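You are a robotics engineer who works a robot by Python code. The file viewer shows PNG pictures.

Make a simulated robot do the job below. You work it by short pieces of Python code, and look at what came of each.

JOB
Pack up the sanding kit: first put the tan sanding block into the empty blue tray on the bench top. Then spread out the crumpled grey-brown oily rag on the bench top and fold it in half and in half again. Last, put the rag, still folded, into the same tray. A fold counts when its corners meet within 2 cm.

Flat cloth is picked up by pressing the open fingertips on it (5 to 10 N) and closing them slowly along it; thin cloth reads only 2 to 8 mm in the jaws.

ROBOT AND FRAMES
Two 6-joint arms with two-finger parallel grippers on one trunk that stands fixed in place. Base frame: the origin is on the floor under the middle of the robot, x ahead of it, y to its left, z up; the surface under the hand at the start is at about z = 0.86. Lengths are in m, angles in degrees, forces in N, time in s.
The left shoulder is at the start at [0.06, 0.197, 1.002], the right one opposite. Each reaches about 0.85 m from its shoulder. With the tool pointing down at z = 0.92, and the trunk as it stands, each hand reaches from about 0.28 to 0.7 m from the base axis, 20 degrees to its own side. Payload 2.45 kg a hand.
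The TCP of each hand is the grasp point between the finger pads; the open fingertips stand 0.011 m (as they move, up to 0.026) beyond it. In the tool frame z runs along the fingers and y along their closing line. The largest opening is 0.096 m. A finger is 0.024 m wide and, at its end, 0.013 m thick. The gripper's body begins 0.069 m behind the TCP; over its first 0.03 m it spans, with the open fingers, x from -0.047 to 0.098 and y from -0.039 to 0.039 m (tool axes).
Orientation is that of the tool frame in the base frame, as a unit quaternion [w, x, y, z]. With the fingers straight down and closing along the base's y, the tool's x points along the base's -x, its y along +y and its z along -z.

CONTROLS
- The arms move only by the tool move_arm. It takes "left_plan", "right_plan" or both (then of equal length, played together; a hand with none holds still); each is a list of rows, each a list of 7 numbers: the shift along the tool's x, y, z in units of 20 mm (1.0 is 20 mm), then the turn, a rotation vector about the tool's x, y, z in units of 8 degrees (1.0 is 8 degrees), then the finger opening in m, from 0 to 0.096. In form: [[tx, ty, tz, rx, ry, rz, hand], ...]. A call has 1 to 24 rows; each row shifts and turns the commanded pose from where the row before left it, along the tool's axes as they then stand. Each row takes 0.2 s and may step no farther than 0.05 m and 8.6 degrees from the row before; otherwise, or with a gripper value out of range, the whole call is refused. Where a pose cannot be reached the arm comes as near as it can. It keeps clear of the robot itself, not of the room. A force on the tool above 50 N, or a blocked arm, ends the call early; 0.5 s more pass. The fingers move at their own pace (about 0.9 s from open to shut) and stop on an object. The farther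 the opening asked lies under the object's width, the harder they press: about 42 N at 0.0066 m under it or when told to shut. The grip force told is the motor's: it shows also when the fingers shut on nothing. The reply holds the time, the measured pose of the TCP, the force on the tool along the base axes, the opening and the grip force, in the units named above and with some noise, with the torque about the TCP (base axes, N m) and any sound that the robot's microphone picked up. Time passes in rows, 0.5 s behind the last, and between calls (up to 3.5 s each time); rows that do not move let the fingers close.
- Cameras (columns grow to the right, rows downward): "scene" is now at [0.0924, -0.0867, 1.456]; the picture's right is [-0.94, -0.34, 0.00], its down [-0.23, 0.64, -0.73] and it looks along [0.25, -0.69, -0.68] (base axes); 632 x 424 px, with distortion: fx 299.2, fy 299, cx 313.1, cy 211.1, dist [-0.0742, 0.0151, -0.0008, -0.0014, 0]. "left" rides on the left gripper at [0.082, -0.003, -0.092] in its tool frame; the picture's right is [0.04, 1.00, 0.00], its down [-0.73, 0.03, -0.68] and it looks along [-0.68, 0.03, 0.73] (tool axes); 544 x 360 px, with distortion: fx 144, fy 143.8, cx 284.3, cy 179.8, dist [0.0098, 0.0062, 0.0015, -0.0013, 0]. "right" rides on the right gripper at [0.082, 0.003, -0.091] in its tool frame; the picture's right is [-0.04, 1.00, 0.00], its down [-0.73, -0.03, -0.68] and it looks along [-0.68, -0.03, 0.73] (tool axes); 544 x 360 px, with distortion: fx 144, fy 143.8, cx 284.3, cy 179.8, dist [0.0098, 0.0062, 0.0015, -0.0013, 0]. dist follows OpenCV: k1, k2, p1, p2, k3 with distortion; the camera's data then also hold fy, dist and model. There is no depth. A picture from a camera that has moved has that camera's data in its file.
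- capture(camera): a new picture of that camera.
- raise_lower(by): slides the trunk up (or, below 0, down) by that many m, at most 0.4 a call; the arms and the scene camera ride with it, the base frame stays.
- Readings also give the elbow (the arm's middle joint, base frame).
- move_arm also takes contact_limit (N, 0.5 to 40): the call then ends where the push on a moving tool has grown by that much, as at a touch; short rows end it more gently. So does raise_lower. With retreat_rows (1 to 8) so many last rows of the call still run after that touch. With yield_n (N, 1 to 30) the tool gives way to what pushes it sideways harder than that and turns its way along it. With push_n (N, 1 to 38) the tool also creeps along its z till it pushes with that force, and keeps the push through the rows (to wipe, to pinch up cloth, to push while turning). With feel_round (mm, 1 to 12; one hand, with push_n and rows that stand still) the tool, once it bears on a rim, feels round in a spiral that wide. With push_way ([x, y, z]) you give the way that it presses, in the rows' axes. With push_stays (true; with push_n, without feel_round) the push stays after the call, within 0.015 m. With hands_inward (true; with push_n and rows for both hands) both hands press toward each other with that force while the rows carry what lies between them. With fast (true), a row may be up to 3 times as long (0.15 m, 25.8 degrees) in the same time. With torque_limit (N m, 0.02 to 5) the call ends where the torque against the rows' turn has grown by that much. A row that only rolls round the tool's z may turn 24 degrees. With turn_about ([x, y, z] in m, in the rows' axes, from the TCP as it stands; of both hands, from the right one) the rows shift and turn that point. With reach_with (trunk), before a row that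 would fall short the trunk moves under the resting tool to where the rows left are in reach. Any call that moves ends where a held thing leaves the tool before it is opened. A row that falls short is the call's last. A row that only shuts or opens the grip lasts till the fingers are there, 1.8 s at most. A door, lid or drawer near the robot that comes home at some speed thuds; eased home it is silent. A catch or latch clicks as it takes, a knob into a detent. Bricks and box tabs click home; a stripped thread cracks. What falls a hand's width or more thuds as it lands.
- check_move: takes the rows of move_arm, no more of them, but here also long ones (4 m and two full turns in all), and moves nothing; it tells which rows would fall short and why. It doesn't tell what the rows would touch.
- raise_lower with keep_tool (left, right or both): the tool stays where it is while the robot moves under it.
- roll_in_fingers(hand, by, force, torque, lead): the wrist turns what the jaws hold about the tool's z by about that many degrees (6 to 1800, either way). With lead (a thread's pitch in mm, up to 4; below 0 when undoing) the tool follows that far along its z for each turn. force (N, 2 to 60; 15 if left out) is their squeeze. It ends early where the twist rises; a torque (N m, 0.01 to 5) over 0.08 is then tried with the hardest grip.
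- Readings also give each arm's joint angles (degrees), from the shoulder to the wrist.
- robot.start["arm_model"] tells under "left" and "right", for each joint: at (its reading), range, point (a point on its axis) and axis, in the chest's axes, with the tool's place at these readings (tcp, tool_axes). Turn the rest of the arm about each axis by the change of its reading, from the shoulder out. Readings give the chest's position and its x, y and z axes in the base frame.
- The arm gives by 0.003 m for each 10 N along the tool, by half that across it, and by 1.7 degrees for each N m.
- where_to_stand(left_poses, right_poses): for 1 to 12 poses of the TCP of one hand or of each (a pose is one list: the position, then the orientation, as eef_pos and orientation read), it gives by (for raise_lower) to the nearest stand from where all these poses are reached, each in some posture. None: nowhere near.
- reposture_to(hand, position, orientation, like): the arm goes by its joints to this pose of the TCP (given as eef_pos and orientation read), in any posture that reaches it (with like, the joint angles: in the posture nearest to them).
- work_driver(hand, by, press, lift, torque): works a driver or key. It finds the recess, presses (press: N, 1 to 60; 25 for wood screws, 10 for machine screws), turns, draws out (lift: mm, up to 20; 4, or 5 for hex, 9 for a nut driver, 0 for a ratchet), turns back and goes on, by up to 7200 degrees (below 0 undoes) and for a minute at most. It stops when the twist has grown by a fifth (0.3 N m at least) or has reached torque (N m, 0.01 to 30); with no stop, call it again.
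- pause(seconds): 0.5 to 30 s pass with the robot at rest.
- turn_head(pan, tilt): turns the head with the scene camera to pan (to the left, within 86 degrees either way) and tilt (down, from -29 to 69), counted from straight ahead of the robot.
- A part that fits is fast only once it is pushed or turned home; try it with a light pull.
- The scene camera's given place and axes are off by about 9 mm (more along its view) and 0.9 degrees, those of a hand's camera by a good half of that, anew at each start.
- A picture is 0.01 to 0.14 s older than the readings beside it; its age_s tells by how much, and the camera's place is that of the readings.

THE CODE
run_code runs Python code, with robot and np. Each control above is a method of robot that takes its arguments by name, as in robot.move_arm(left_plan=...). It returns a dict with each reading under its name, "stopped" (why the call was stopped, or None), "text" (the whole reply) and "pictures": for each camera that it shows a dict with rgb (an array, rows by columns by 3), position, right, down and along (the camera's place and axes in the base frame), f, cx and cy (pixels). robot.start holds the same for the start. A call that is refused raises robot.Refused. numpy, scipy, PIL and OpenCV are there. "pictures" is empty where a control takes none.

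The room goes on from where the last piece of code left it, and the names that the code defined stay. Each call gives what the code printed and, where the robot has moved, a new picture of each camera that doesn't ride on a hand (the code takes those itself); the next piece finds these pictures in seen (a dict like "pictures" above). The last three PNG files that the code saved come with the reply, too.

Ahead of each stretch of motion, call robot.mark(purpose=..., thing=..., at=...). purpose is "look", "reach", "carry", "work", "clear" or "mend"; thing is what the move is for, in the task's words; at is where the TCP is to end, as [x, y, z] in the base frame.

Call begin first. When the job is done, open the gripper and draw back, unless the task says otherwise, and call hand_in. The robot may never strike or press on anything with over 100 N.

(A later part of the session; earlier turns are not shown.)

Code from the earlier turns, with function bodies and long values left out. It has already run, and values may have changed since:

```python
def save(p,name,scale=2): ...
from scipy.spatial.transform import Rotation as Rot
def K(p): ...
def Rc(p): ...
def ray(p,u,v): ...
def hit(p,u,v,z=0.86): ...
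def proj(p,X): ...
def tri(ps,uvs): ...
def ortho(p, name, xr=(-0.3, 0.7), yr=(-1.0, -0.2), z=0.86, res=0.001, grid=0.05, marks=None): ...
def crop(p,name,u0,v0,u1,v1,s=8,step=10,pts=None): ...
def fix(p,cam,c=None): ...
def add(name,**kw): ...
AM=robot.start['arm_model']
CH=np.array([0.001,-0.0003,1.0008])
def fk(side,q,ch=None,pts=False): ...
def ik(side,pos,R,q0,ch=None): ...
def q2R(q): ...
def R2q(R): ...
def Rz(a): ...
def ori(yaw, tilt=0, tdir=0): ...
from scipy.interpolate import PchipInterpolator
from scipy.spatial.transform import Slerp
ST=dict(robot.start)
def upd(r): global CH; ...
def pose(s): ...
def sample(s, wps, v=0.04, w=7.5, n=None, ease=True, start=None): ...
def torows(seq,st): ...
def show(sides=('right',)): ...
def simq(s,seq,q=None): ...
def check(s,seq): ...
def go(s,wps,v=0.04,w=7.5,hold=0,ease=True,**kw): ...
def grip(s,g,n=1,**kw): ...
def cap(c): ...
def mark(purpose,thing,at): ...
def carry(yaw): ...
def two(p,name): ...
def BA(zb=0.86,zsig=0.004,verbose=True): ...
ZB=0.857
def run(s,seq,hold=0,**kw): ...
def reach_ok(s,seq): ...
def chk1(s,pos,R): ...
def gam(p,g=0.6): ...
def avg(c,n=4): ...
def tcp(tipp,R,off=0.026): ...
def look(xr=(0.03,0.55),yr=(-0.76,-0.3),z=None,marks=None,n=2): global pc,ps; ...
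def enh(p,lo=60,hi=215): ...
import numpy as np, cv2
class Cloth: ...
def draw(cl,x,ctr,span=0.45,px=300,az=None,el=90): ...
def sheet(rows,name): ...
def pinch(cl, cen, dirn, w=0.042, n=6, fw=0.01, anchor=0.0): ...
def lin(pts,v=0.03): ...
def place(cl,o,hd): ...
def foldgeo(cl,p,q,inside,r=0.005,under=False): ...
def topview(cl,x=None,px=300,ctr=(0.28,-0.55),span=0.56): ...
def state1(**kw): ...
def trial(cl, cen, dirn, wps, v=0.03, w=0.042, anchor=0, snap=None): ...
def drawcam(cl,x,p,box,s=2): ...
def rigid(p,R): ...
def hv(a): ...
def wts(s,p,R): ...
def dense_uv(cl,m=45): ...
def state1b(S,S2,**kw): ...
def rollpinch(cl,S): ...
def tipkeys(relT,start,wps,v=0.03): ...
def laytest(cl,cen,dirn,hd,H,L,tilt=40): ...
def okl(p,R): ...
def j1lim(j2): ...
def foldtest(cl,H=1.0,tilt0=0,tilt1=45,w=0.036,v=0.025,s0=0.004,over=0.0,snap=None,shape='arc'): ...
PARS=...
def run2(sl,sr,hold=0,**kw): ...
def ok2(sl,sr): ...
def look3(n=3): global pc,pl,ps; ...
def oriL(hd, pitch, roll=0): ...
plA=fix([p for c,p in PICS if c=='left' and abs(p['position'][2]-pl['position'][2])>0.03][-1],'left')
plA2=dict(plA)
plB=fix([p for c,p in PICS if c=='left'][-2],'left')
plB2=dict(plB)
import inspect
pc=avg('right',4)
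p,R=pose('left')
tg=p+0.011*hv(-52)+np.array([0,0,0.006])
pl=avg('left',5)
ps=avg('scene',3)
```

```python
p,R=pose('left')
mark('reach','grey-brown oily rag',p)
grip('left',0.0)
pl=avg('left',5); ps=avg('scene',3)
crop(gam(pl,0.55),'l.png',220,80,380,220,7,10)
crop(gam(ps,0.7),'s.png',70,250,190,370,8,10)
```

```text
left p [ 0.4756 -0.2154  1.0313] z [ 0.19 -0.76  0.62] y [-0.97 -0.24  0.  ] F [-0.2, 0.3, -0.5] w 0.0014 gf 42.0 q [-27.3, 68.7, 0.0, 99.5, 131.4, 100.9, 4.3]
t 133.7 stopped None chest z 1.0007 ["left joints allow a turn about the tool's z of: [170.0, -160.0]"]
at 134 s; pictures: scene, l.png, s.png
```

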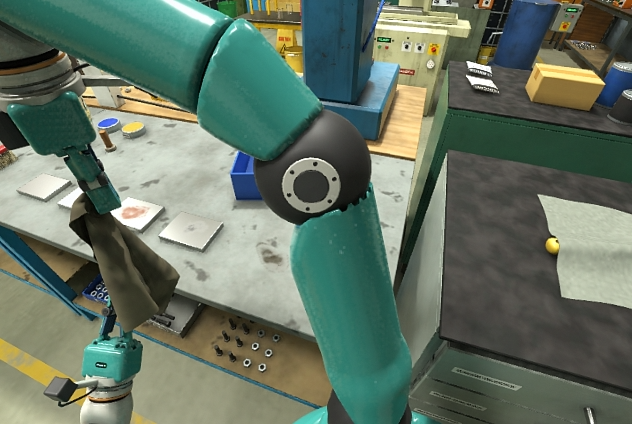

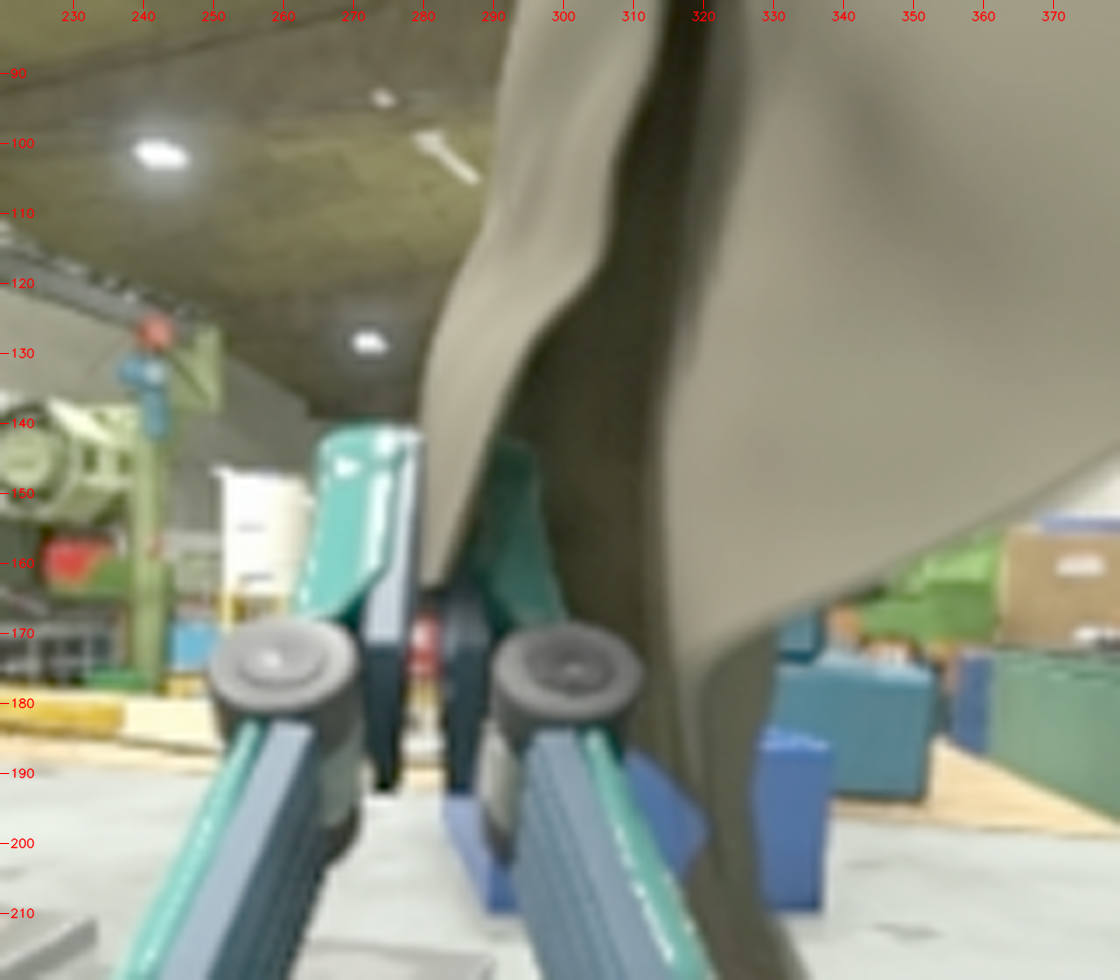

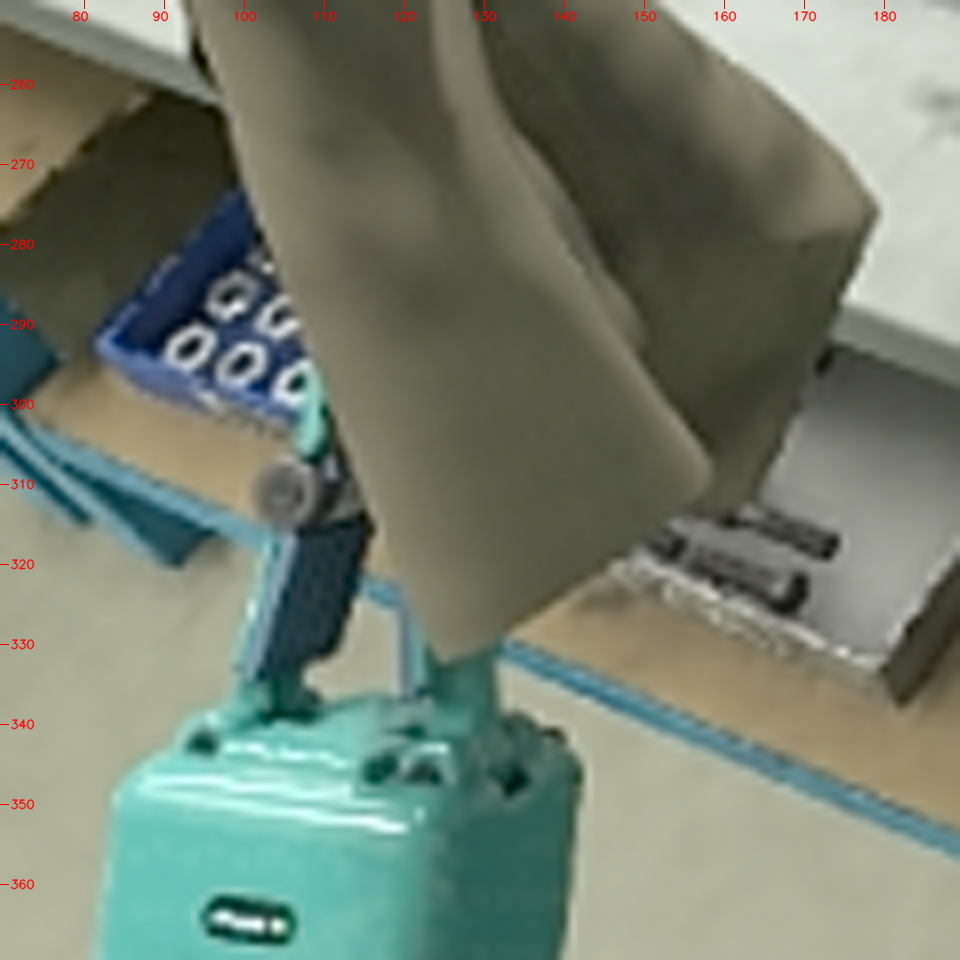

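```python
for s in ('left','right'):
    q=np.array(ST[s+'_joint angles']); p,R,J=fk(s,q,pts=True); print(s,np.round(p,3)); print(np.round(J,3)); print(AM[s]['range'])
print(CH)
def feasL(tip,R,q0,ch=None):
    q,e=ik('left',tcp(tip,R,0.018),R,q0,ch); return (e<2 and q[0]>=j1lim(q[1])+0.3),q
q0=np.array(ST['left_joint angles'])
for dz in (0,-0.1,-0.2):
  ch=CH+np.array([0,0,dz])
  for (x,z) in ((0.25,1.09),(0.32,1.05),(0.40,0.97),(0.47,0.89)):
    out=[]
    for hd,pt in ((-90,0),(-90,-20),(-90,-40),(-110,-10),(-110,-30)):
        best=None
        for y in np.arange(-0.1,-0.6,-0.02):
            ok,q=feasL([x,y,z],oriL(hd,pt),q0,ch)
            if ok: best=(round(y,2),np.round(q[[0,1,5]]).astype(int).tolist())
        out.append(best)
    print(dz,x,z,out)
```

```text
left [ 0.475 -0.215  1.033]
[[ 0.061  0.143  0.854]
 [ 0.061  0.197  1.002]
 [ 0.144  0.169  1.051]
 [ 0.349  0.087  1.137]
 [ 0.397  0.036  1.068]
 [ 0.432 -0.046  0.896]
 [ 0.446 -0.099  0.939]]
[[-129.0, 129.0], [-84.0, 118.0], [0.0, 0.0], [2.0, 147.0], [-164.0, 164.0], [-115.0, 115.0], [-172.0, 172.0]]
right [ 0.417 -0.253  1.243]
[[ 0.061 -0.143  0.854]
 [ 0.061 -0.198  1.002]
 [ 0.081 -0.225  1.097]
 [ 0.163 -0.277  1.313]
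 [ 0.232 -0.278  1.382]
 [ 0.406 -0.25   1.464]
 [ 0.409 -0.251  1.394]]
[[-129.0, 129.0], [-84.0, 118.0], [0.0, 0.0], [2.0, 147.0], [-164.0, 164.0], [-115.0, 115.0], [-172.0, 172.0]]
[ 0.0011 -0.0003  1.0007]
0 0.25 1.09 [(np.float64(-0.28), [-53, 32, 58]), (np.float64(-0.3), [-59, 26, 26]), (np.float64(-0.28), [-62, 24, 25]), (np.float64(-0.3), [-48, 36, 53]), (np.float64(-0.3), [-54, 32, 43])]
0 0.32 1.05 [(np.float64(-0.28), [-43, 41, 60]), (np.float64(-0.3), [-49, 35, 32]), (np.float64(-0.28), [-53, 32, 26]), (np.float64(-0.3), [-40, 45, 57]), (np.float64(-0.28), [-44, 39, 47])]
0 0.4 0.97 [(np.float64(-0.3), [-34, 58, 62]), (np.float64(-0.3), [-39, 49, 38]), (np.float64(-0.26), [-41, 42, 27]), (np.float64(-0.3), [-32, 61, 61]), (np.float64(-0.28), [-36, 53, 51])]
0 0.47 0.89 [(np.float64(-0.32), [-28, 75, 61]), (np.float64(-0.3), [-31, 64, 41]), (np.float64(-0.28), [-35, 58, 30]), (np.float64(-0.32), [-27, 80, 66]), (np.float64(-0.3), [-31, 71, 56])]
-0.1 0.25 1.09 [(np.float64(-0.32), [-60, 25, 40]), (np.float64(-0.32), [-63, 23, 22]), (np.float64(-0.28), [-64, 22, 42]), (np.float64(-0.32), [-53, 31, 50]), (np.float64(-0.3), [-56, 29, 52])]
-0.1 0.32 1.05 [(np.float64(-0.32), [-50, 34, 46]), (np.float64(-0.32), [-54, 30, 28]), (np.float64(-0.3), [-57, 31, 41]), (np.float64(-0.3), [-44, 37, 56]), (np.float64(-0.28), [-47, 34, 56])]
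-0.1 0.4 0.97 [(np.float64(-0.32), [-40, 48, 54]), (np.float64(-0.3), [-42, 40, 35]), (np.float64(-0.28), [-46, 38, 38]), (np.float64(-0.32), [-37, 54, 61]), (np.float64(-0.28), [-39, 47, 58])]
-0.1 0.47 0.89 [(np.float64(-0.32), [-32, 62, 57]), (np.float64(-0.32), [-36, 55, 39]), (np.float64(-0.28), [-38, 50, 38]), (np.float64(-0.32), [-30, 70, 66]), (np.float64(-0.28), [-32, 61, 62])]
-0.2 0.25 1.09 [(np.float64(-0.34), [-63, 23, 27]), (np.float64(-0.3), [-64, 19, 32]), (np.float64(-0.24), [-64, 20, 61]), (np.float64(-0.32), [-55, 29, 52]), (np.float64(-0.28), [-57, 29, 66])]
-0.2 0.32 1.05 [(np.float64(-0.34), [-55, 30, 35]), (np.float64(-0.34), [-57, 31, 34]), (np.float64(-0.28), [-58, 31, 59]), (np.float64(-0.3), [-46, 34, 59]), (np.float64(-0.26), [-48, 33, 69])]
-0.2 0.4 0.97 [(np.float64(-0.32), [-43, 39, 46]), (np.float64(-0.32), [-47, 37, 37]), (np.float64(-0.26), [-47, 34, 53]), (np.float64(-0.32), [-40, 49, 63]), (np.float64(-0.28), [-42, 45, 69])]
-0.2 0.47 0.89 [(np.float64(-0.34), [-37, 55, 50]), (np.float64(-0.32), [-39, 48, 40]), (np.float64(-0.26), [-40, 44, 50]), (np.float64(-0.32), [-33, 64, 69]), (np.float64(-0.28), [-35, 58, 72])]
at 134 s; pictures: none, as the robot has not moved
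```

```python
import dis,time,os
cl=Cloth(**PARS[0]); print({k:(np.shape(v) if hasattr(v,'shape') else v) for k,v in cl.__dict__.items()})
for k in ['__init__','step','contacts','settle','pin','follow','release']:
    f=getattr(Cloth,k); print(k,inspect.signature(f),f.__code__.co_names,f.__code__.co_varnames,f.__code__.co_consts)
print(os.listdir('.'))
try:
    import numba; print('numba')
except Exception as e: print(e)
import shutil; print(shutil.which('gcc'),shutil.which('cc'))
```

```text
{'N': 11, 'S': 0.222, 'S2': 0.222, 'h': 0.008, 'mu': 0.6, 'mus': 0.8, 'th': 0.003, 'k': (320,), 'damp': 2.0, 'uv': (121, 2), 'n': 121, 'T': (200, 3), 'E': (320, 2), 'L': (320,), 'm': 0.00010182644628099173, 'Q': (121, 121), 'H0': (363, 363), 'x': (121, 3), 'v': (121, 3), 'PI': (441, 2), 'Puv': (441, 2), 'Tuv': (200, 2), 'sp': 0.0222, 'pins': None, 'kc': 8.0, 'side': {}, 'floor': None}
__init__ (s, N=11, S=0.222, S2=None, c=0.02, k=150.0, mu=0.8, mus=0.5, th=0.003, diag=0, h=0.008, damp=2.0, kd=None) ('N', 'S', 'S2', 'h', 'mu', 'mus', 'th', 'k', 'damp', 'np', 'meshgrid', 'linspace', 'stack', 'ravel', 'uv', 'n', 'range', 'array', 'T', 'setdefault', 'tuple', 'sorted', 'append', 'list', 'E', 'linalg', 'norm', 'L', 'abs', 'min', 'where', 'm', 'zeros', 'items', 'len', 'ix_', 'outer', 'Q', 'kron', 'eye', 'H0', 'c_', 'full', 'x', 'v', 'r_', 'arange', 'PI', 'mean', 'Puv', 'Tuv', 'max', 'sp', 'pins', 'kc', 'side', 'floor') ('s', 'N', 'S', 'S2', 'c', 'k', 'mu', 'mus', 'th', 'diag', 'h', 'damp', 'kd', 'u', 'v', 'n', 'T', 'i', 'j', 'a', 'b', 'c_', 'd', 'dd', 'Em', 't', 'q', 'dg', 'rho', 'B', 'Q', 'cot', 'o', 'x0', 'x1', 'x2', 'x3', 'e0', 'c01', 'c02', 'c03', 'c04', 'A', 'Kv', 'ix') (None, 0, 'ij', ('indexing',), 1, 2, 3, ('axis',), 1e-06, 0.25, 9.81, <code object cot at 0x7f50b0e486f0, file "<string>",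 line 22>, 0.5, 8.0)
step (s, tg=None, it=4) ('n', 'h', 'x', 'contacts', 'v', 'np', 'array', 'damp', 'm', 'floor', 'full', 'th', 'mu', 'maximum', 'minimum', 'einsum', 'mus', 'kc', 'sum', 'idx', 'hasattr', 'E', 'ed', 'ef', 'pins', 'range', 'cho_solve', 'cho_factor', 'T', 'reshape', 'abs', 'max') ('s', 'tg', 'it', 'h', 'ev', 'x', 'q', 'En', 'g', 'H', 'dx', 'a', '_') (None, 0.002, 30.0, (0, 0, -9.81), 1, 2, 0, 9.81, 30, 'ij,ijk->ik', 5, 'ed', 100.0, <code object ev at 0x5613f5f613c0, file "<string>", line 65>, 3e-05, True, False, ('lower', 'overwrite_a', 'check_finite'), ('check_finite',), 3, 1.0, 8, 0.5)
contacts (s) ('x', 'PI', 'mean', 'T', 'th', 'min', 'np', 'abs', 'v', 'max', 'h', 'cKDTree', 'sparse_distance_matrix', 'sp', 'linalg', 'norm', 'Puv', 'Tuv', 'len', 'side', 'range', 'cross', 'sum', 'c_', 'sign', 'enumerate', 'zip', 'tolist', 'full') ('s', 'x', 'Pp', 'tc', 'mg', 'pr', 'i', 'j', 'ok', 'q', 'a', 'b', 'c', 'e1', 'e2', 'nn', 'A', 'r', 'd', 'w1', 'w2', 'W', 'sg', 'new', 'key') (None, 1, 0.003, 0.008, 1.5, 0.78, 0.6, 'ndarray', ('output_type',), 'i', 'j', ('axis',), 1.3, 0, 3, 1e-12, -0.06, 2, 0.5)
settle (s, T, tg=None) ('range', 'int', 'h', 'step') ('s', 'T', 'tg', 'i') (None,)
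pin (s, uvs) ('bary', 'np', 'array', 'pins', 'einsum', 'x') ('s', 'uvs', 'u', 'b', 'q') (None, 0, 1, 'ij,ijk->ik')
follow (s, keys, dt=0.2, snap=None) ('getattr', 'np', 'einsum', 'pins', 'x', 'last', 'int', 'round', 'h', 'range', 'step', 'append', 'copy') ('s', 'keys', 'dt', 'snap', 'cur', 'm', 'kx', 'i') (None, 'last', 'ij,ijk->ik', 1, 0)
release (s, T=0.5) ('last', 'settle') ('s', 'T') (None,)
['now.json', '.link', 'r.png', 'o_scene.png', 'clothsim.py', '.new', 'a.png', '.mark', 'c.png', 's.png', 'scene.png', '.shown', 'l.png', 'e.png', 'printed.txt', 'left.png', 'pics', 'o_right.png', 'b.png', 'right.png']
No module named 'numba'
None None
at 134 s; pictures: none, as the robot has not moved
```

```python
src=open('clothsim.py').read()
print(src[:300])
import copy,time
from scipy.linalg import cho_factor,cho_solve
class ClothE(Cloth):
    ye=-0.336; rr=0.004
    def sdf(s,P):
        a=P[:,1]-(s.ye-s.rr); b=P[:,2]+s.rr
        ap=np.maximum(a,0); bp=np.maximum(b,0); dn=np.hypot(ap,bp)
        d=np.where(dn>0,dn,np.maximum(a,b))-s.rr
        n=np.zeros_like(P); n[:,1]=np.where(dn>0,ap/(dn+1e-12),a>b); n[:,2]=np.where(dn>0,bp/(dn+1e-12),a<=b)
        return d-s.th/2,n
    def step(s,tg=None,it=4):
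        n=s.n;h=s.h;x0=s.x; C=s.contacts(); eps=0.002*h; kg=30.
        y=x0+(h*s.v+h*h*np.array([0,0,-9.81]))/(1+s.damp*h); mm=s.m*(1+s.damp*h)/h**2
        # bench contacts: nodes, and edges that cross the rim
        d,nn=s.sdf(x0); k=np.where(d<0.012)[0]; GI=np.c_[k,k]; GW=np.full((len(k),2),0.5); Gn=nn[k]; Gd=d[k]
        ts=np.linspace(0.1,0.9,17); A=x0[s.E[:,0]]; B=x0[s.E[:,1]]; cr=np.where(((A[:,1]-s.ye+0.002)*(B[:,1]-s.ye+0.002)<0))[0]
        if len(cr):
            P=A[cr][:,None]*(1-ts)[None,:,None]+B[cr][:,None]*ts[None,:,None]; dd,n2=s.sdf(P.reshape(-1,3)); dd=dd.reshape(len(cr),-1); j=dd.argmin(1); n2=n2.reshape(len(cr),-1,3)[np.arange(len(cr)),j]; dd=dd.min(1); ok=dd<0.01
            GI=np.r_[GI,s.E[cr][ok]]; GW=np.r_[GW,np.c_[1-ts[j],ts[j]][ok]]; Gn=np.r_[Gn,n2[ok]]; Gd=np.r_[Gd,dd[ok]]
        G=len(GI)>0
        if G: g0=np.einsum('ij,ijk->ik',GW,x0[GI]); Ng=np.minimum(s.mu*kg*np.maximum(-Gd,0),s.m*9.81*10); gd,gf=s.idx(GI)
        if C is not None:
            CI,CW,Cn=C; r0=np.einsum('ij,ijk->ik',CW,x0[CI]); Nc=np.minimum(s.mus*s.kc*np.maximum(s.th-(r0*Cn).sum(1),0),s.m*9.81*5); cd,cf=s.idx(CI)
        if not hasattr(s,'ed'): s.ed,s.ef=s.idx(s.E)
        if tg is not None: PI_,PW=s.pins; pd,pf=s.idx(PI_); kp=100.
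        def ev(x,hess):
            d=x-y; Qx=s.Q@x; En=0.5*mm*(d*d).sum()+0.5*(x*Qx).sum(); g=mm*d+Qx
            e=x[s.E[:,0]]-x[s.E[:,1]]; l=np.linalg.norm(e,axis=1); En+=0.5*(s.k*(l-s.L)**2).sum()
            if G:
                u=np.einsum('ij,ijk->ik',GW,x[GI])-g0; un_=(u*Gn).sum(1); pen=np.maximum(-Gd-un_,0); u=u-un_[:,None]*Gn; un=np.sqrt((u*u).sum(1)+eps**2); En+=0.5*kg*(pen**2).sum()+(Ng*un).sum()
            if C is not None:
                r=np.einsum('ij,ijk->ik',CW,x[CI]); pc=np.maximum(s.th-(r*Cn).sum(1),0); ut=r-r0; ut-=(ut*Cn).sum(1)[:,None]*Cn; utn=np.sqrt((ut*ut).sum(1)+eps**2)
                En+=0.5*s.kc*(pc**2).sum()+(Nc*utn).sum()
            if tg is not None: rp=np.einsum('ij,ijk->ik',PW,x[PI_])-tg; En+=0.5*kp*(rp*rp).sum()
            if not hess: return En
            g=g.ravel(); t=e/l[:,None]; f=(s.k*(l-s.L))[:,None]*t
            g=g+np.bincount(s.ed.ravel(),np.c_[f,-f].ravel(),3*n); tt=t[:,:,None]*t[:,None,:]; I3=np.eye(3)
            Hb=s.k[:,None,None]*(tt+np.maximum(1-s.L/l,0)[:,None,None]*(I3-tt)); sg=np.array([[1.,-1],[-1,1]])
            ids=[s.ef]; vals=[(sg[None,:,None,:,None]*Hb[:,None,:,None,:]).ravel()]
            if G:
                fc=-kg*pen[:,None]*Gn+(Ng/un)[:,None]*u; g+=np.bincount(gd.ravel(),(GW[:,:,None]*fc[:,None,:]).ravel(),3*n)
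                nn=Gn[:,:,None]*Gn[:,None,:]; Hc=(kg*(pen>0))[:,None,None]*nn+(Ng/un)[:,None,None]*(I3-nn); ww=GW[:,:,None]*GW[:,None,:]
                ids.append(gf); vals.append((ww[:,:,None,:,None]*Hc[:,None,:,None,:]).ravel())
            if C is not None:
                fc=-s.kc*pc[:,None]*Cn+(Nc/utn)[:,None]*ut; g+=np.bincount(cd.ravel(),(CW[:,:,None]*fc[:,None,:]).ravel(),3*n)
                act=(pc>0)|(Nc>0); nn=Cn[act][:,:,None]*Cn[act][:,None,:]; Hc=(s.kc*(pc[act]>0))[:,None,None]*nn+(Nc/utn)[act][:,None,None]*(I3-nn)
                ww=CW[act][:,:,None]*CW[act][:,None,:]; ids.append(cf.reshape(len(CI),-1)[act].ravel()); vals.append((ww[:,:,None,:,None]*Hc[:,None,:,None,:]).ravel())
            if tg is not None:
                g+=np.bincount(pd.ravel(),(kp*PW[:,:,None]*rp[:,None,:]).ravel(),3*n); ww=kp*PW[:,:,None]*PW[:,None,:]
                ids.append(pf); vals.append((ww[:,:,None,:,None]*I3[None,None,:,None,:]).ravel())
            H=np.bincount(np.concatenate(ids),np.concatenate(vals),9*n*n).reshape(3*n,3*n); H+=s.H0
            return En,g,H
        x=x0+h*s.v
        if G:
            d,nn=s.sdf(x); d0,_=s.sdf(x0); x=x+nn*np.maximum(np.minimum(d0,-3e-5)-d,0)[:,None]
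        for q in range(it):
            En,g,H=ev(x,True); dx=-cho_solve(cho_factor(H.T,lower=True,overwrite_a=True,check_finite=False),g,check_finite=False).reshape(n,3); a=1.
            for _ in range(8):
                if ev(x+a*dx,False)<=En: break
                a*=0.5
            x=x+a*dx
            if np.abs(dx).max()<3e-5: break
        s.v=(x-x0)/h; s.x=x
def Ry(a): return Rot.from_euler('y',a,degrees=True).as_matrix()
def Rx(a): return Rot.from_euler('x',a,degrees=True).as_matrix()
def lay2(par,path,drag,mis=22,D=0.182,v=0.03):
    # material: u from C(0) to B(S); v downward.  path rows: xL,yL,zL,heading of CB,leanL,leanR
    cl=ClothE(S=0.215,**par); S=cl.S
    x,y,z,hd,_,_=path[0]
    uL=np.array([0.012,0.028]); uR=np.array([S-0.017,0.022])
    P=lambda uv:np.c_[np.zeros(len(uv)),-uv[:,0],-uv[:,1]]
    cl.x=P(cl.uv-uL)@Rz(hd+90).T+[x,y,z]; cl.x[:,0]+=np.random.RandomState(1).randn(cl.n)*2e-4
    dl=np.array([[-0.008,-0.008],[0.008,0],[-0.008,0.006]]); dr=np.array([[-0.01,0],[0.01,0],[0,-0.012]])
    cl.pin(np.r_[uL+dl,uR+dr])
    def pins(r,m=mis,dist=D):
        Z=Rz(r[3]+90); a=r[:3]; b=a+Z@np.array([0,-dist,0.003])
        return np.r_[a+P(dl)@(Z@Ry(r[4])@Rx(-m)).T,b+P(dr)@(Z@Ry(r[5])).T]
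    r0=np.array(path[0],float); cl.follow([pins(r0,mis*f,0.186+(D-0.186)*f) for f in (0.3,0.7,1,1,1)])
    sn=[cl.x.copy()]; K=lin(path,v); h=len(K)//2
    cl.follow([pins(r) for r in K[:h]]); sn.append(cl.x.copy()); cl.follow([pins(r) for r in K[h:]]); cl.settle(0.3,cl.last); sn.append(cl.x.copy())
    last=cl.last[3:]; cl.pin(uR+dr); cl.last=last; cl.settle(0.6,last); sn.append(cl.x.copy())
    c=last.mean(0); cl.follow([c+r[:3]+(last-c)@Rz(r[3]).T for r in lin([[0,0,0,0]]+drag,0.02)]); sn.append(cl.x.copy()); cl.release(0.5); sn.append(cl.x.copy())
    return cl,sn
t0=time.time(); rows=[]
pathA=[[0.23,-0.29,0.205,-90,0,0],[0.27,-0.29,0.17,-90,5,5],[0.36,-0.295,0.075,-90,35,25],[0.45,-0.30,0.025,-90,55,40]]
for par in (dict(N=11,c=0.016,k=60,mu=0.35,mus=0.8),dict(N=11,c=0.016,k=60,mu=0.7,mus=0.8)):
    cl,sn=lay2(par,pathA,[[-0.0,-0.11,0,0]])
    rows.append([topview(cl,x,px=260,ctr=(0.33,-0.45),span=0.46) for x in sn])
    rows.append([draw(cl,x,[0.33,-0.4,0.03],span=0.42,px=260,az=-60,el=25) for x in sn])
sheet(rows,'a.png'); print(time.time()-t0)
```

```text
import numpy as np, cv2
from scipy.linalg import cho_factor, cho_solve
from scipy.spatial import cKDTree
class Cloth:
    def __init__(s,N=11,S=0.222,S2=None,c=0.02,k=150.,mu=0.8,mus=0.5,th=0.003,diag=0,h=0.008,damp=2.0,kd=None):
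        S2=S2 or S
        s.N=N;s.S=S;s.S2=S2;s.h=h;s.mu=mu;s.mus=mu
10.574782848358154
at 134 s; pictures: a.png
```

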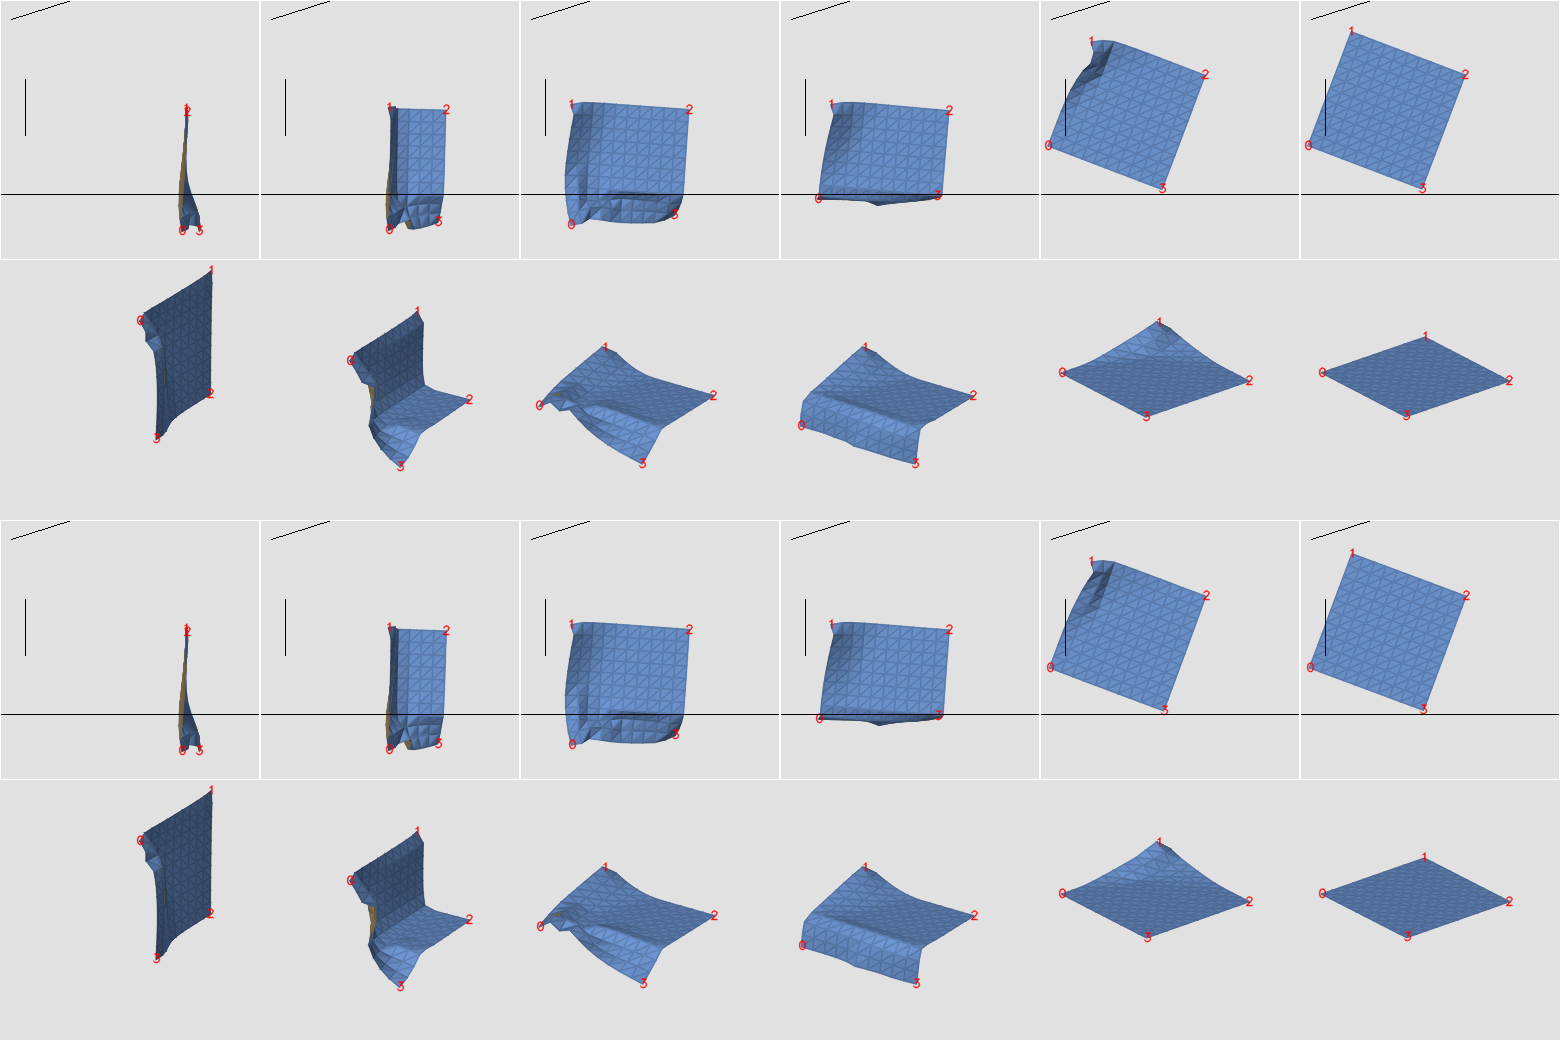

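```python
OL,OR=0.020,0.026
def tips():
    pL,RL=pose('left'); pR,RR=pose('right'); return pL+RL[:,2]*OL,RL,pR+RR[:,2]*OR,RR
def slerp(Ra,Rb,s): return Slerp([0,1],Rot.from_matrix([Ra,Rb]))(float(np.clip(s,0,1))).as_matrix()
def ss(N):
    wt=np.ones(N); wt[0]=0.4; wt[1]=0.8; wt[-1]=0.25; wt[-2]=0.55; wt[-3]=0.85; return np.cumsum(wt)/wt.sum()
a0,RL0,b0,RR0=tips(); print(a0,b0,np.linalg.norm(b0-a0))
def stretch(aE,dE,RLE,RRE,N=20,lean=0):
    u0=(b0-a0)/np.linalg.norm(b0-a0); d0=np.linalg.norm(b0-a0); u1=np.array([0,-1.,0]); ax=np.cross(u0,u1); an=np.arcsin(np.linalg.norm(ax)); ax/=np.linalg.norm(ax)
    sl=[];sr=[]
    for s in ss(N):
        sx=s**1.6
        a=a0+(aE-a0)*np.array([sx,s,s]); u=Rot.from_rotvec(ax*an*s).apply(u0); d=d0+(dE-d0)*s-0.006*np.sin(np.pi*s)
        RL=slerp(RL0,RLE,s); RR=slerp(RR0,RRE,s)
        RR=ori(0,lean*np.sin(np.pi*s),-50)@ori(0).T@RR
        sl.append((a-RL[:,2]*OL,RL,0.0)); sr.append((a+u*d-RR[:,2]*OR,RR,0.0))
    return sl,sr
sl,sr=stretch(np.array([0.25,-0.282,1.085]),0.178,oriL(-90,-28),ori(90))
np.set_printoptions(suppress=True,linewidth=200)
qL=simq('left',sl); qR=simq('right',sr)
for i in range(0,len(sl),2): print(np.round(sl[i][0],3),np.round(qL[i],0),round(qL[i][0]-j1lim(qL[i][1]),1),'|',np.round(sr[i][0],3),np.round(qR[i],0))
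print(ok2(sl,sr))
for x in (np.array(torows(sl,pose('left'))),np.array(torows(sr,pose('right')))): print(np.linalg.norm(x[:,:3],axis=1).max(),np.linalg.norm(x[:,3:6],axis=1).max())
```

```text
[ 0.4794344  -0.23066213  1.04364361] [ 0.41858326 -0.25253154  1.2142338 ] 0.18243394926289272
[ 0.475 -0.216  1.033] [-27.  68.   0. 100. 131.  99.   5.   0.] 5.2 | [ 0.417 -0.259  1.24 ] [-16.  12.   0.  58. -22. 112. -48.   0.]
[ 0.468 -0.22   1.039] [-27.  63.   0. 104. 129.  92.   5.   0.] 6.6 | [ 0.413 -0.29   1.236] [-12.  11.   0.  58. -22. 111. -56.   0.]
[ 0.453 -0.225  1.046] [-28.  57.   0. 109. 128.  84.   6.   0.] 7.8 | [ 0.402 -0.322  1.229] [ -7.   8.   0.  61. -22. 110. -65.   0.]
[ 0.434 -0.229  1.053] [-30.  51.   0. 113. 127.  75.   8.   0.] 8.8 | [ 0.388 -0.351  1.218] [ -1.   5.   0.  64. -21. 108. -73.   0.]
[ 0.411 -0.235  1.06 ] [-33.  45.   0. 117. 126.  66.  10.   0.] 9.2 | [ 0.371 -0.378  1.205] [  4.   2.   0.  69. -21. 105. -82.   0.]
[ 0.384 -0.24   1.067] [-37.  39.   0. 120. 125.  57.  14.   0.] 9.1 | [ 0.351 -0.401  1.189] [ 10.  -1.   0.  74. -20. 101. -90.   0.]
[ 0.353 -0.246  1.074] [-42.  33.   0. 121. 123.  47.  20.   0.] 11.4 | [ 0.328 -0.422  1.171] [ 16.  -5.   0.  80. -19.  97. -99.   0.]
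[ 0.319 -0.252  1.082] [-47.  29.   0. 122. 118.  36.  29.   0.] 13.6 | [ 0.303 -0.439  1.151] [  23.   -8.    0.   86.  -18.   93. -108.    0.]
[ 0.283 -0.259  1.089] [-54.  25.   0. 121. 107.  26.  45.   0.] 9.5 | [ 0.275 -0.452  1.129] [  29.  -11.    0.   92.  -17.   89. -117.    0.]
[ 0.255 -0.263  1.094] [-58.  23.   0. 119.  91.  21.  64.   0.] 5.8 | [ 0.254 -0.459  1.114] [  34.  -14.    0.   97.  -17.   85. -124.    0.]
True
0.9685274484776866 0.47220258784176994
0.9465322375798024 0.248239709837895
at 134 s; pictures: scene
```

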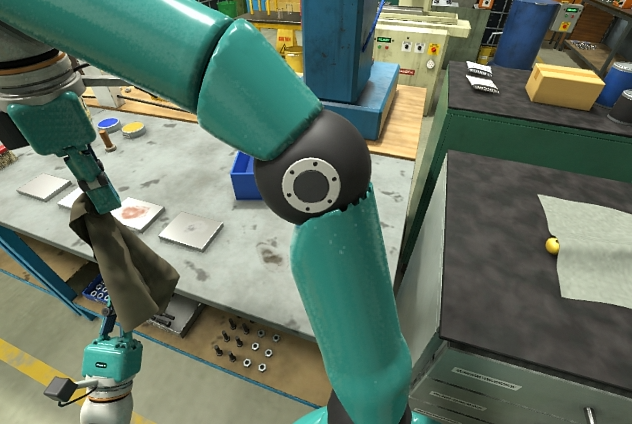

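```python
def layseq(path,D,pit=-28,v=0.022,N=None):
    path=np.array(path,float); t=np.r_[0,np.cumsum(np.linalg.norm(np.diff(path[:,:3],axis=0),axis=1))]; f=PchipInterpolator(t,path); N=N or int(np.ceil(t[-1]/v))+2
    sl=[];sr=[]
    for s in ss(N):
        r=f(s*t[-1]); Z=Rz(r[3]+90); a=r[:3]+[0,0,ZB]; b=a+Z@np.array([0,-D,0.0])+[0,0,r[6]]
        RL=Z@Ry(r[4])@oriL(-90,pit); RR=Z@Ry(r[5])@ori(90)
        sl.append((a-RL[:,2]*OL,RL,0.0)); sr.append((b-RR[:,2]*OR,RR,0.0))
    return sl,sr
path=[[0.24,-0.288,0.228,-90,0,0,0],[0.26,-0.29,0.175,-90,5,5,0],[0.345,-0.293,0.075,-90,35,25,0],[0.44,-0.298,0.025,-90,55,40,0]]
l2,r2=layseq(path,0.18)
q2L=simq('left',l2,qL[-1][:7]); q2R_=simq('right',r2,qR[-1][:7])
for i in range(len(l2)): print(np.round(l2[i][0],3),np.round(q2L[i],0),round(q2L[i][0]-j1lim(q2L[i][1]),1),'|',np.round(r2[i][0],3),np.round(q2R_[i],0))
print(ok2(sl[1::2]+l2[1::2]+l2[-1:],sr[1::2]+r2[1::2]+r2[-1:]))
```

```text
[ 0.242 -0.271  1.086] [-60.  24.   0. 119.  94.  20.  64.   0.] 3.2 | [ 0.243 -0.468  1.103] [  38.  -14.    0.   99.  -16.   83. -128.    0.]
[ 0.248 -0.271  1.07 ] [-59.  26.   0. 120.  99.  21.  58.   0.] 3.5 | [ 0.249 -0.469  1.086] [  38.  -12.    0.  100.  -17.   81. -126.    0.]
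[ 0.256 -0.272  1.05 ] [-57.  29.   0. 120. 102.  24.  54.   0.] 3.9 | [ 0.258 -0.47   1.066] [  37.  -10.    0.  102.  -19.   80. -124.    0.]
[ 0.266 -0.273  1.031] [-54.  32.   0. 120. 103.  27.  52.   0.] 1.8 | [ 0.268 -0.47   1.048] [  35.   -6.    0.  102.  -20.   78. -121.    0.]
[ 0.279 -0.273  1.013] [-51.  35.   0. 119. 101.  30.  55.   0.] -1.6 | [ 0.281 -0.471  1.03 ] [  34.   -2.    0.  102.  -22.   78. -118.    0.]
[ 0.292 -0.274  0.996] [-48.  39.   0. 116.  98.  33.  59.   0.] -2.2 | [ 0.296 -0.471  1.012] [  32.    2.    0.  100.  -24.   79. -115.    0.]
[ 0.308 -0.274  0.978] [-45.  43.   0. 113.  94.  37.  64.   0.] -1.5 | [ 0.311 -0.472  0.995] [  31.    8.    0.   98.  -26.   80. -112.    0.]
[ 0.324 -0.274  0.962] [-42.  47.   0. 109.  90.  41.  70.   0.] -0.7 | [ 0.328 -0.472  0.979] [  30.   13.    0.   94.  -27.   82. -110.    0.]
[ 0.34  -0.275  0.948] [-39.  51.   0. 105.  86.  44.  76.   0.] 0.0 | [ 0.345 -0.473  0.964] [  29.   19.    0.   90.  -28.   85. -109.    0.]
[ 0.357 -0.276  0.935] [-37.  55.   0. 100.  82.  47.  82.   0.] 0.7 | [ 0.363 -0.473  0.951] [  28.   24.    0.   84.  -29.   88. -108.    0.]
[ 0.375 -0.276  0.923] [-34.  59.   0.  95.  79.  51.  87.   0.] 1.2 | [ 0.381 -0.474  0.938] [  27.   30.    0.   78.  -29.   92. -107.    0.]
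[ 0.393 -0.277  0.912] [-32.  63.   0.  89.  75.  54.  93.   0.] 1.8 | [ 0.401 -0.475  0.927] [  26.   36.    0.   71.  -30.   96. -107.    0.]
[ 0.413 -0.278  0.902] [-30.  67.   0.  82.  72.  57.  99.   0.] 2.4 | [ 0.421 -0.476  0.917] [  25.   43.    0.   61.  -31.  102. -108.    0.]
[ 0.431 -0.279  0.894] [-29.  70.   0.  76.  70.  61. 105.   0.] 2.8 | [ 0.439 -0.477  0.909] [  25.   50.    0.   51.  -32.  108. -110.    0.]
[ 0.442 -0.28   0.889] [-28.  73.   0.  71.  69.  63. 108.   0.] 2.9 | [ 0.451 -0.478  0.904] [  24.   55.    0.   42.  -33.  112. -112.    0.]
[ 0.448 -0.28   0.887] [-27.  74.   0.  69.  68.  64. 110.   0.] 2.9 | [ 0.457 -0.478  0.902] [  24.   58.    0.   37.  -34.  115. -113.    0.]
CHECK left hand would fall short: row 13, 14, 15, 16, 17, 18, 19 (row 13: the arm would meet the robot's body; short by 0.04 m and 9.0 degrees; another posture of the arm reaches the last pose; with reach_with the robot looks for a place from which the rows are in reach)
right hand would fall short: row 18 (row 18: the arm would meet the other arm; short by 0.005 m and 1.0 degrees; another posture of the arm reaches the last pose; with reach_with the robot looks for a place from which the rows are in reach)
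False
at 134 s; pictures: scene
```

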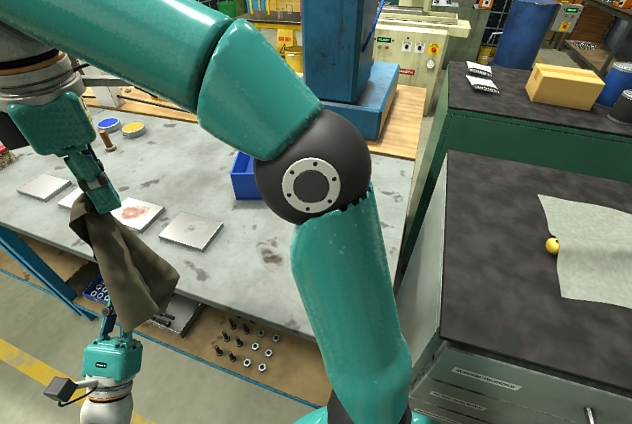

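```python
sl,sr=stretch(np.array([0.245,-0.276,1.088]),0.177,oriL(-90,-26),ori(90))
if ok2(sl,sr):
    mark('work','grey-brown oily rag',sr[-1][0])
    r=run2(sl,sr,hold=1)
    look3(3)
```

```text
left p [ 0.2439 -0.2557  1.0964] z [ 0.   -0.9  -0.43] y [-1. -0. -0.] F [-0.4, -0.6, 0.3] w 0.0014 gf 42.1 q [-58.8, 21.3, 0.0, 121.5, 96.8, 21.3, 59.0]
right p [ 0.2448 -0.4554  1.114 ] z [ 0.01 -0.01 -1.  ] y [-1.   -0.   -0.01] F [-0.3, -0.4, -1.3] w 0.0025 gf 41.6 q [34.5, -15.5, 0.0, 98.3, -16.7, 85.2, -125.0]
t 138.9 stopped None chest z 1.0007 ["left joints allow a turn about the tool's z of: [230.0, -110.0]", "right joints allow a turn about the tool's z of: [290.0, -40.0]"]
at 140 s; pictures: scene, r.png, l.png, s.png
```

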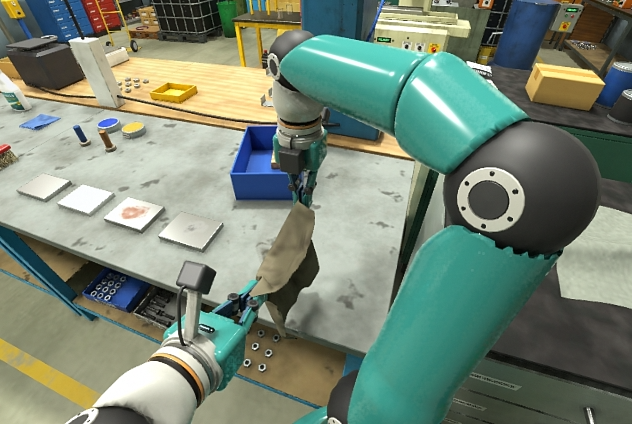

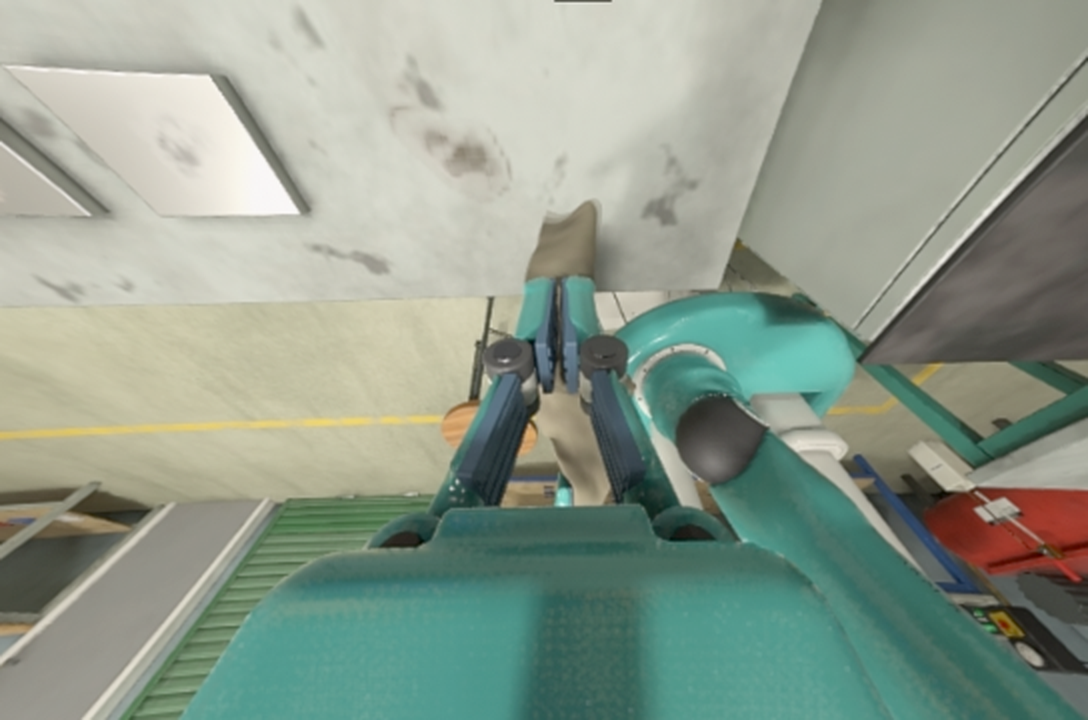

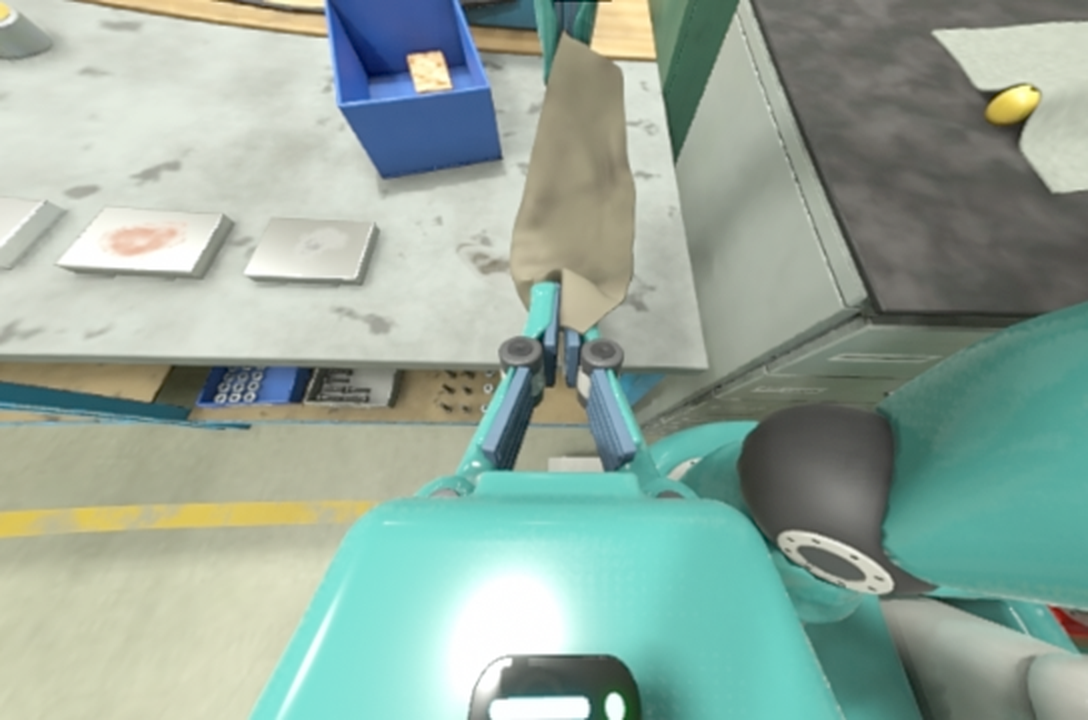

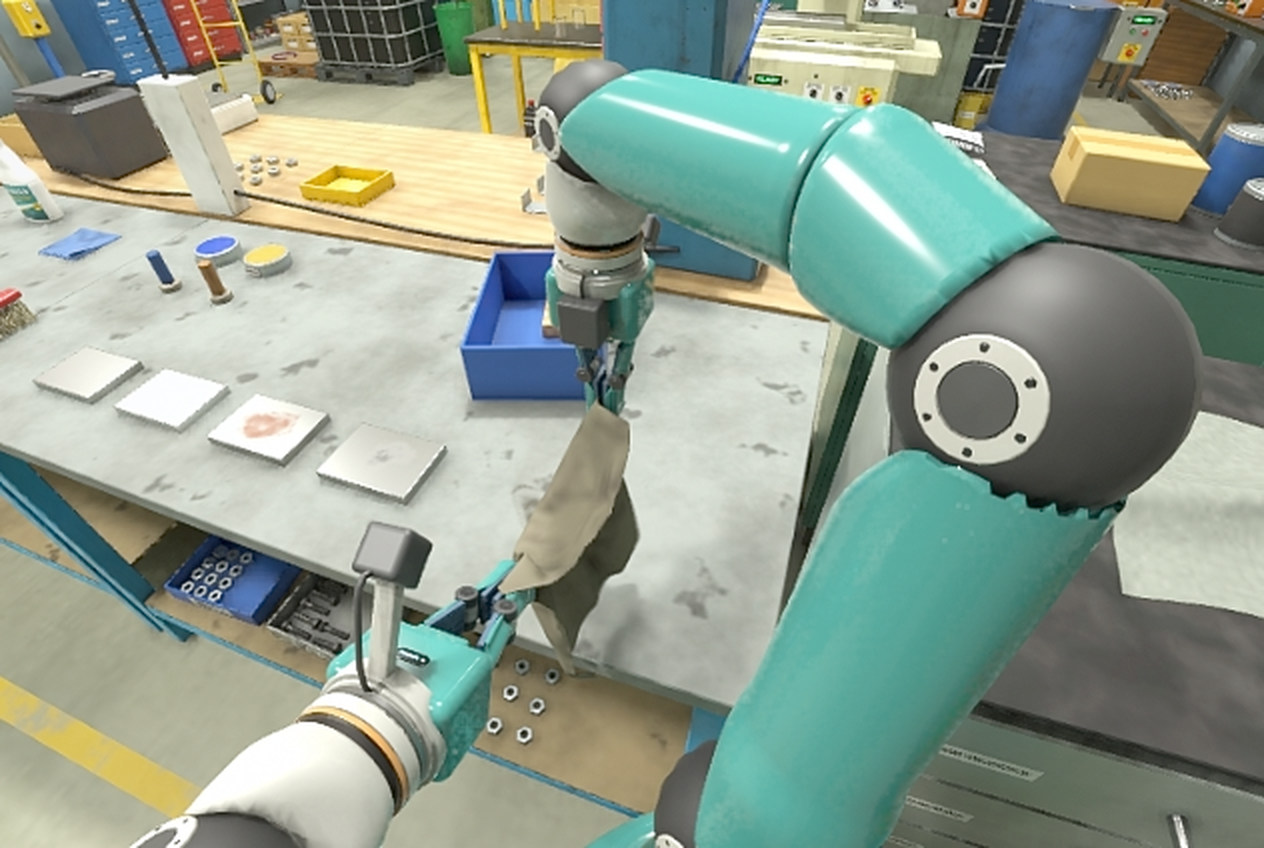

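```python
look3(5)
crop(gam(ps,0.6),'s.png',225,185,345,350,6,10)
crop(gam(pl,0.7),'l.png',230,0,350,200,5,10)
crop(gam(pc,0.6),'r.png',240,80,330,270,5,10)
a,RL,b,RR=tips(); print(a,b,np.linalg.norm(b-a))
for nm,X in dict(a=a,b=b,a_dn=a-[0,0,0.19],b_dn=b-[0,0,0.19]).items(): print(nm,proj(ps,X),proj(pl,X),proj(pc,X))
```

```text
[ 0.2439718  -0.27372186  1.08772777] [ 0.24498413 -0.45558361  1.0880013 ] 0.18186477600709647
a [[258.16348639 289.53029701]] [[282.16581718 153.15960841]] [[287.23966723 242.71195664]]
b [[303.80517482 204.80602287]] [[283.09200199  39.04664504]] [[281.86767166 150.67697862]]
a_dn [[272.458191   344.42597018]] [[280.07074443 200.65521732]] [[285.80748159 172.86310595]]
b_dn [[306.175596   267.53791568]] [[281.01532347 132.39032948]] [[282.52025328  97.45065047]]
at 142 s; pictures: s.png, l.png, r.png
```

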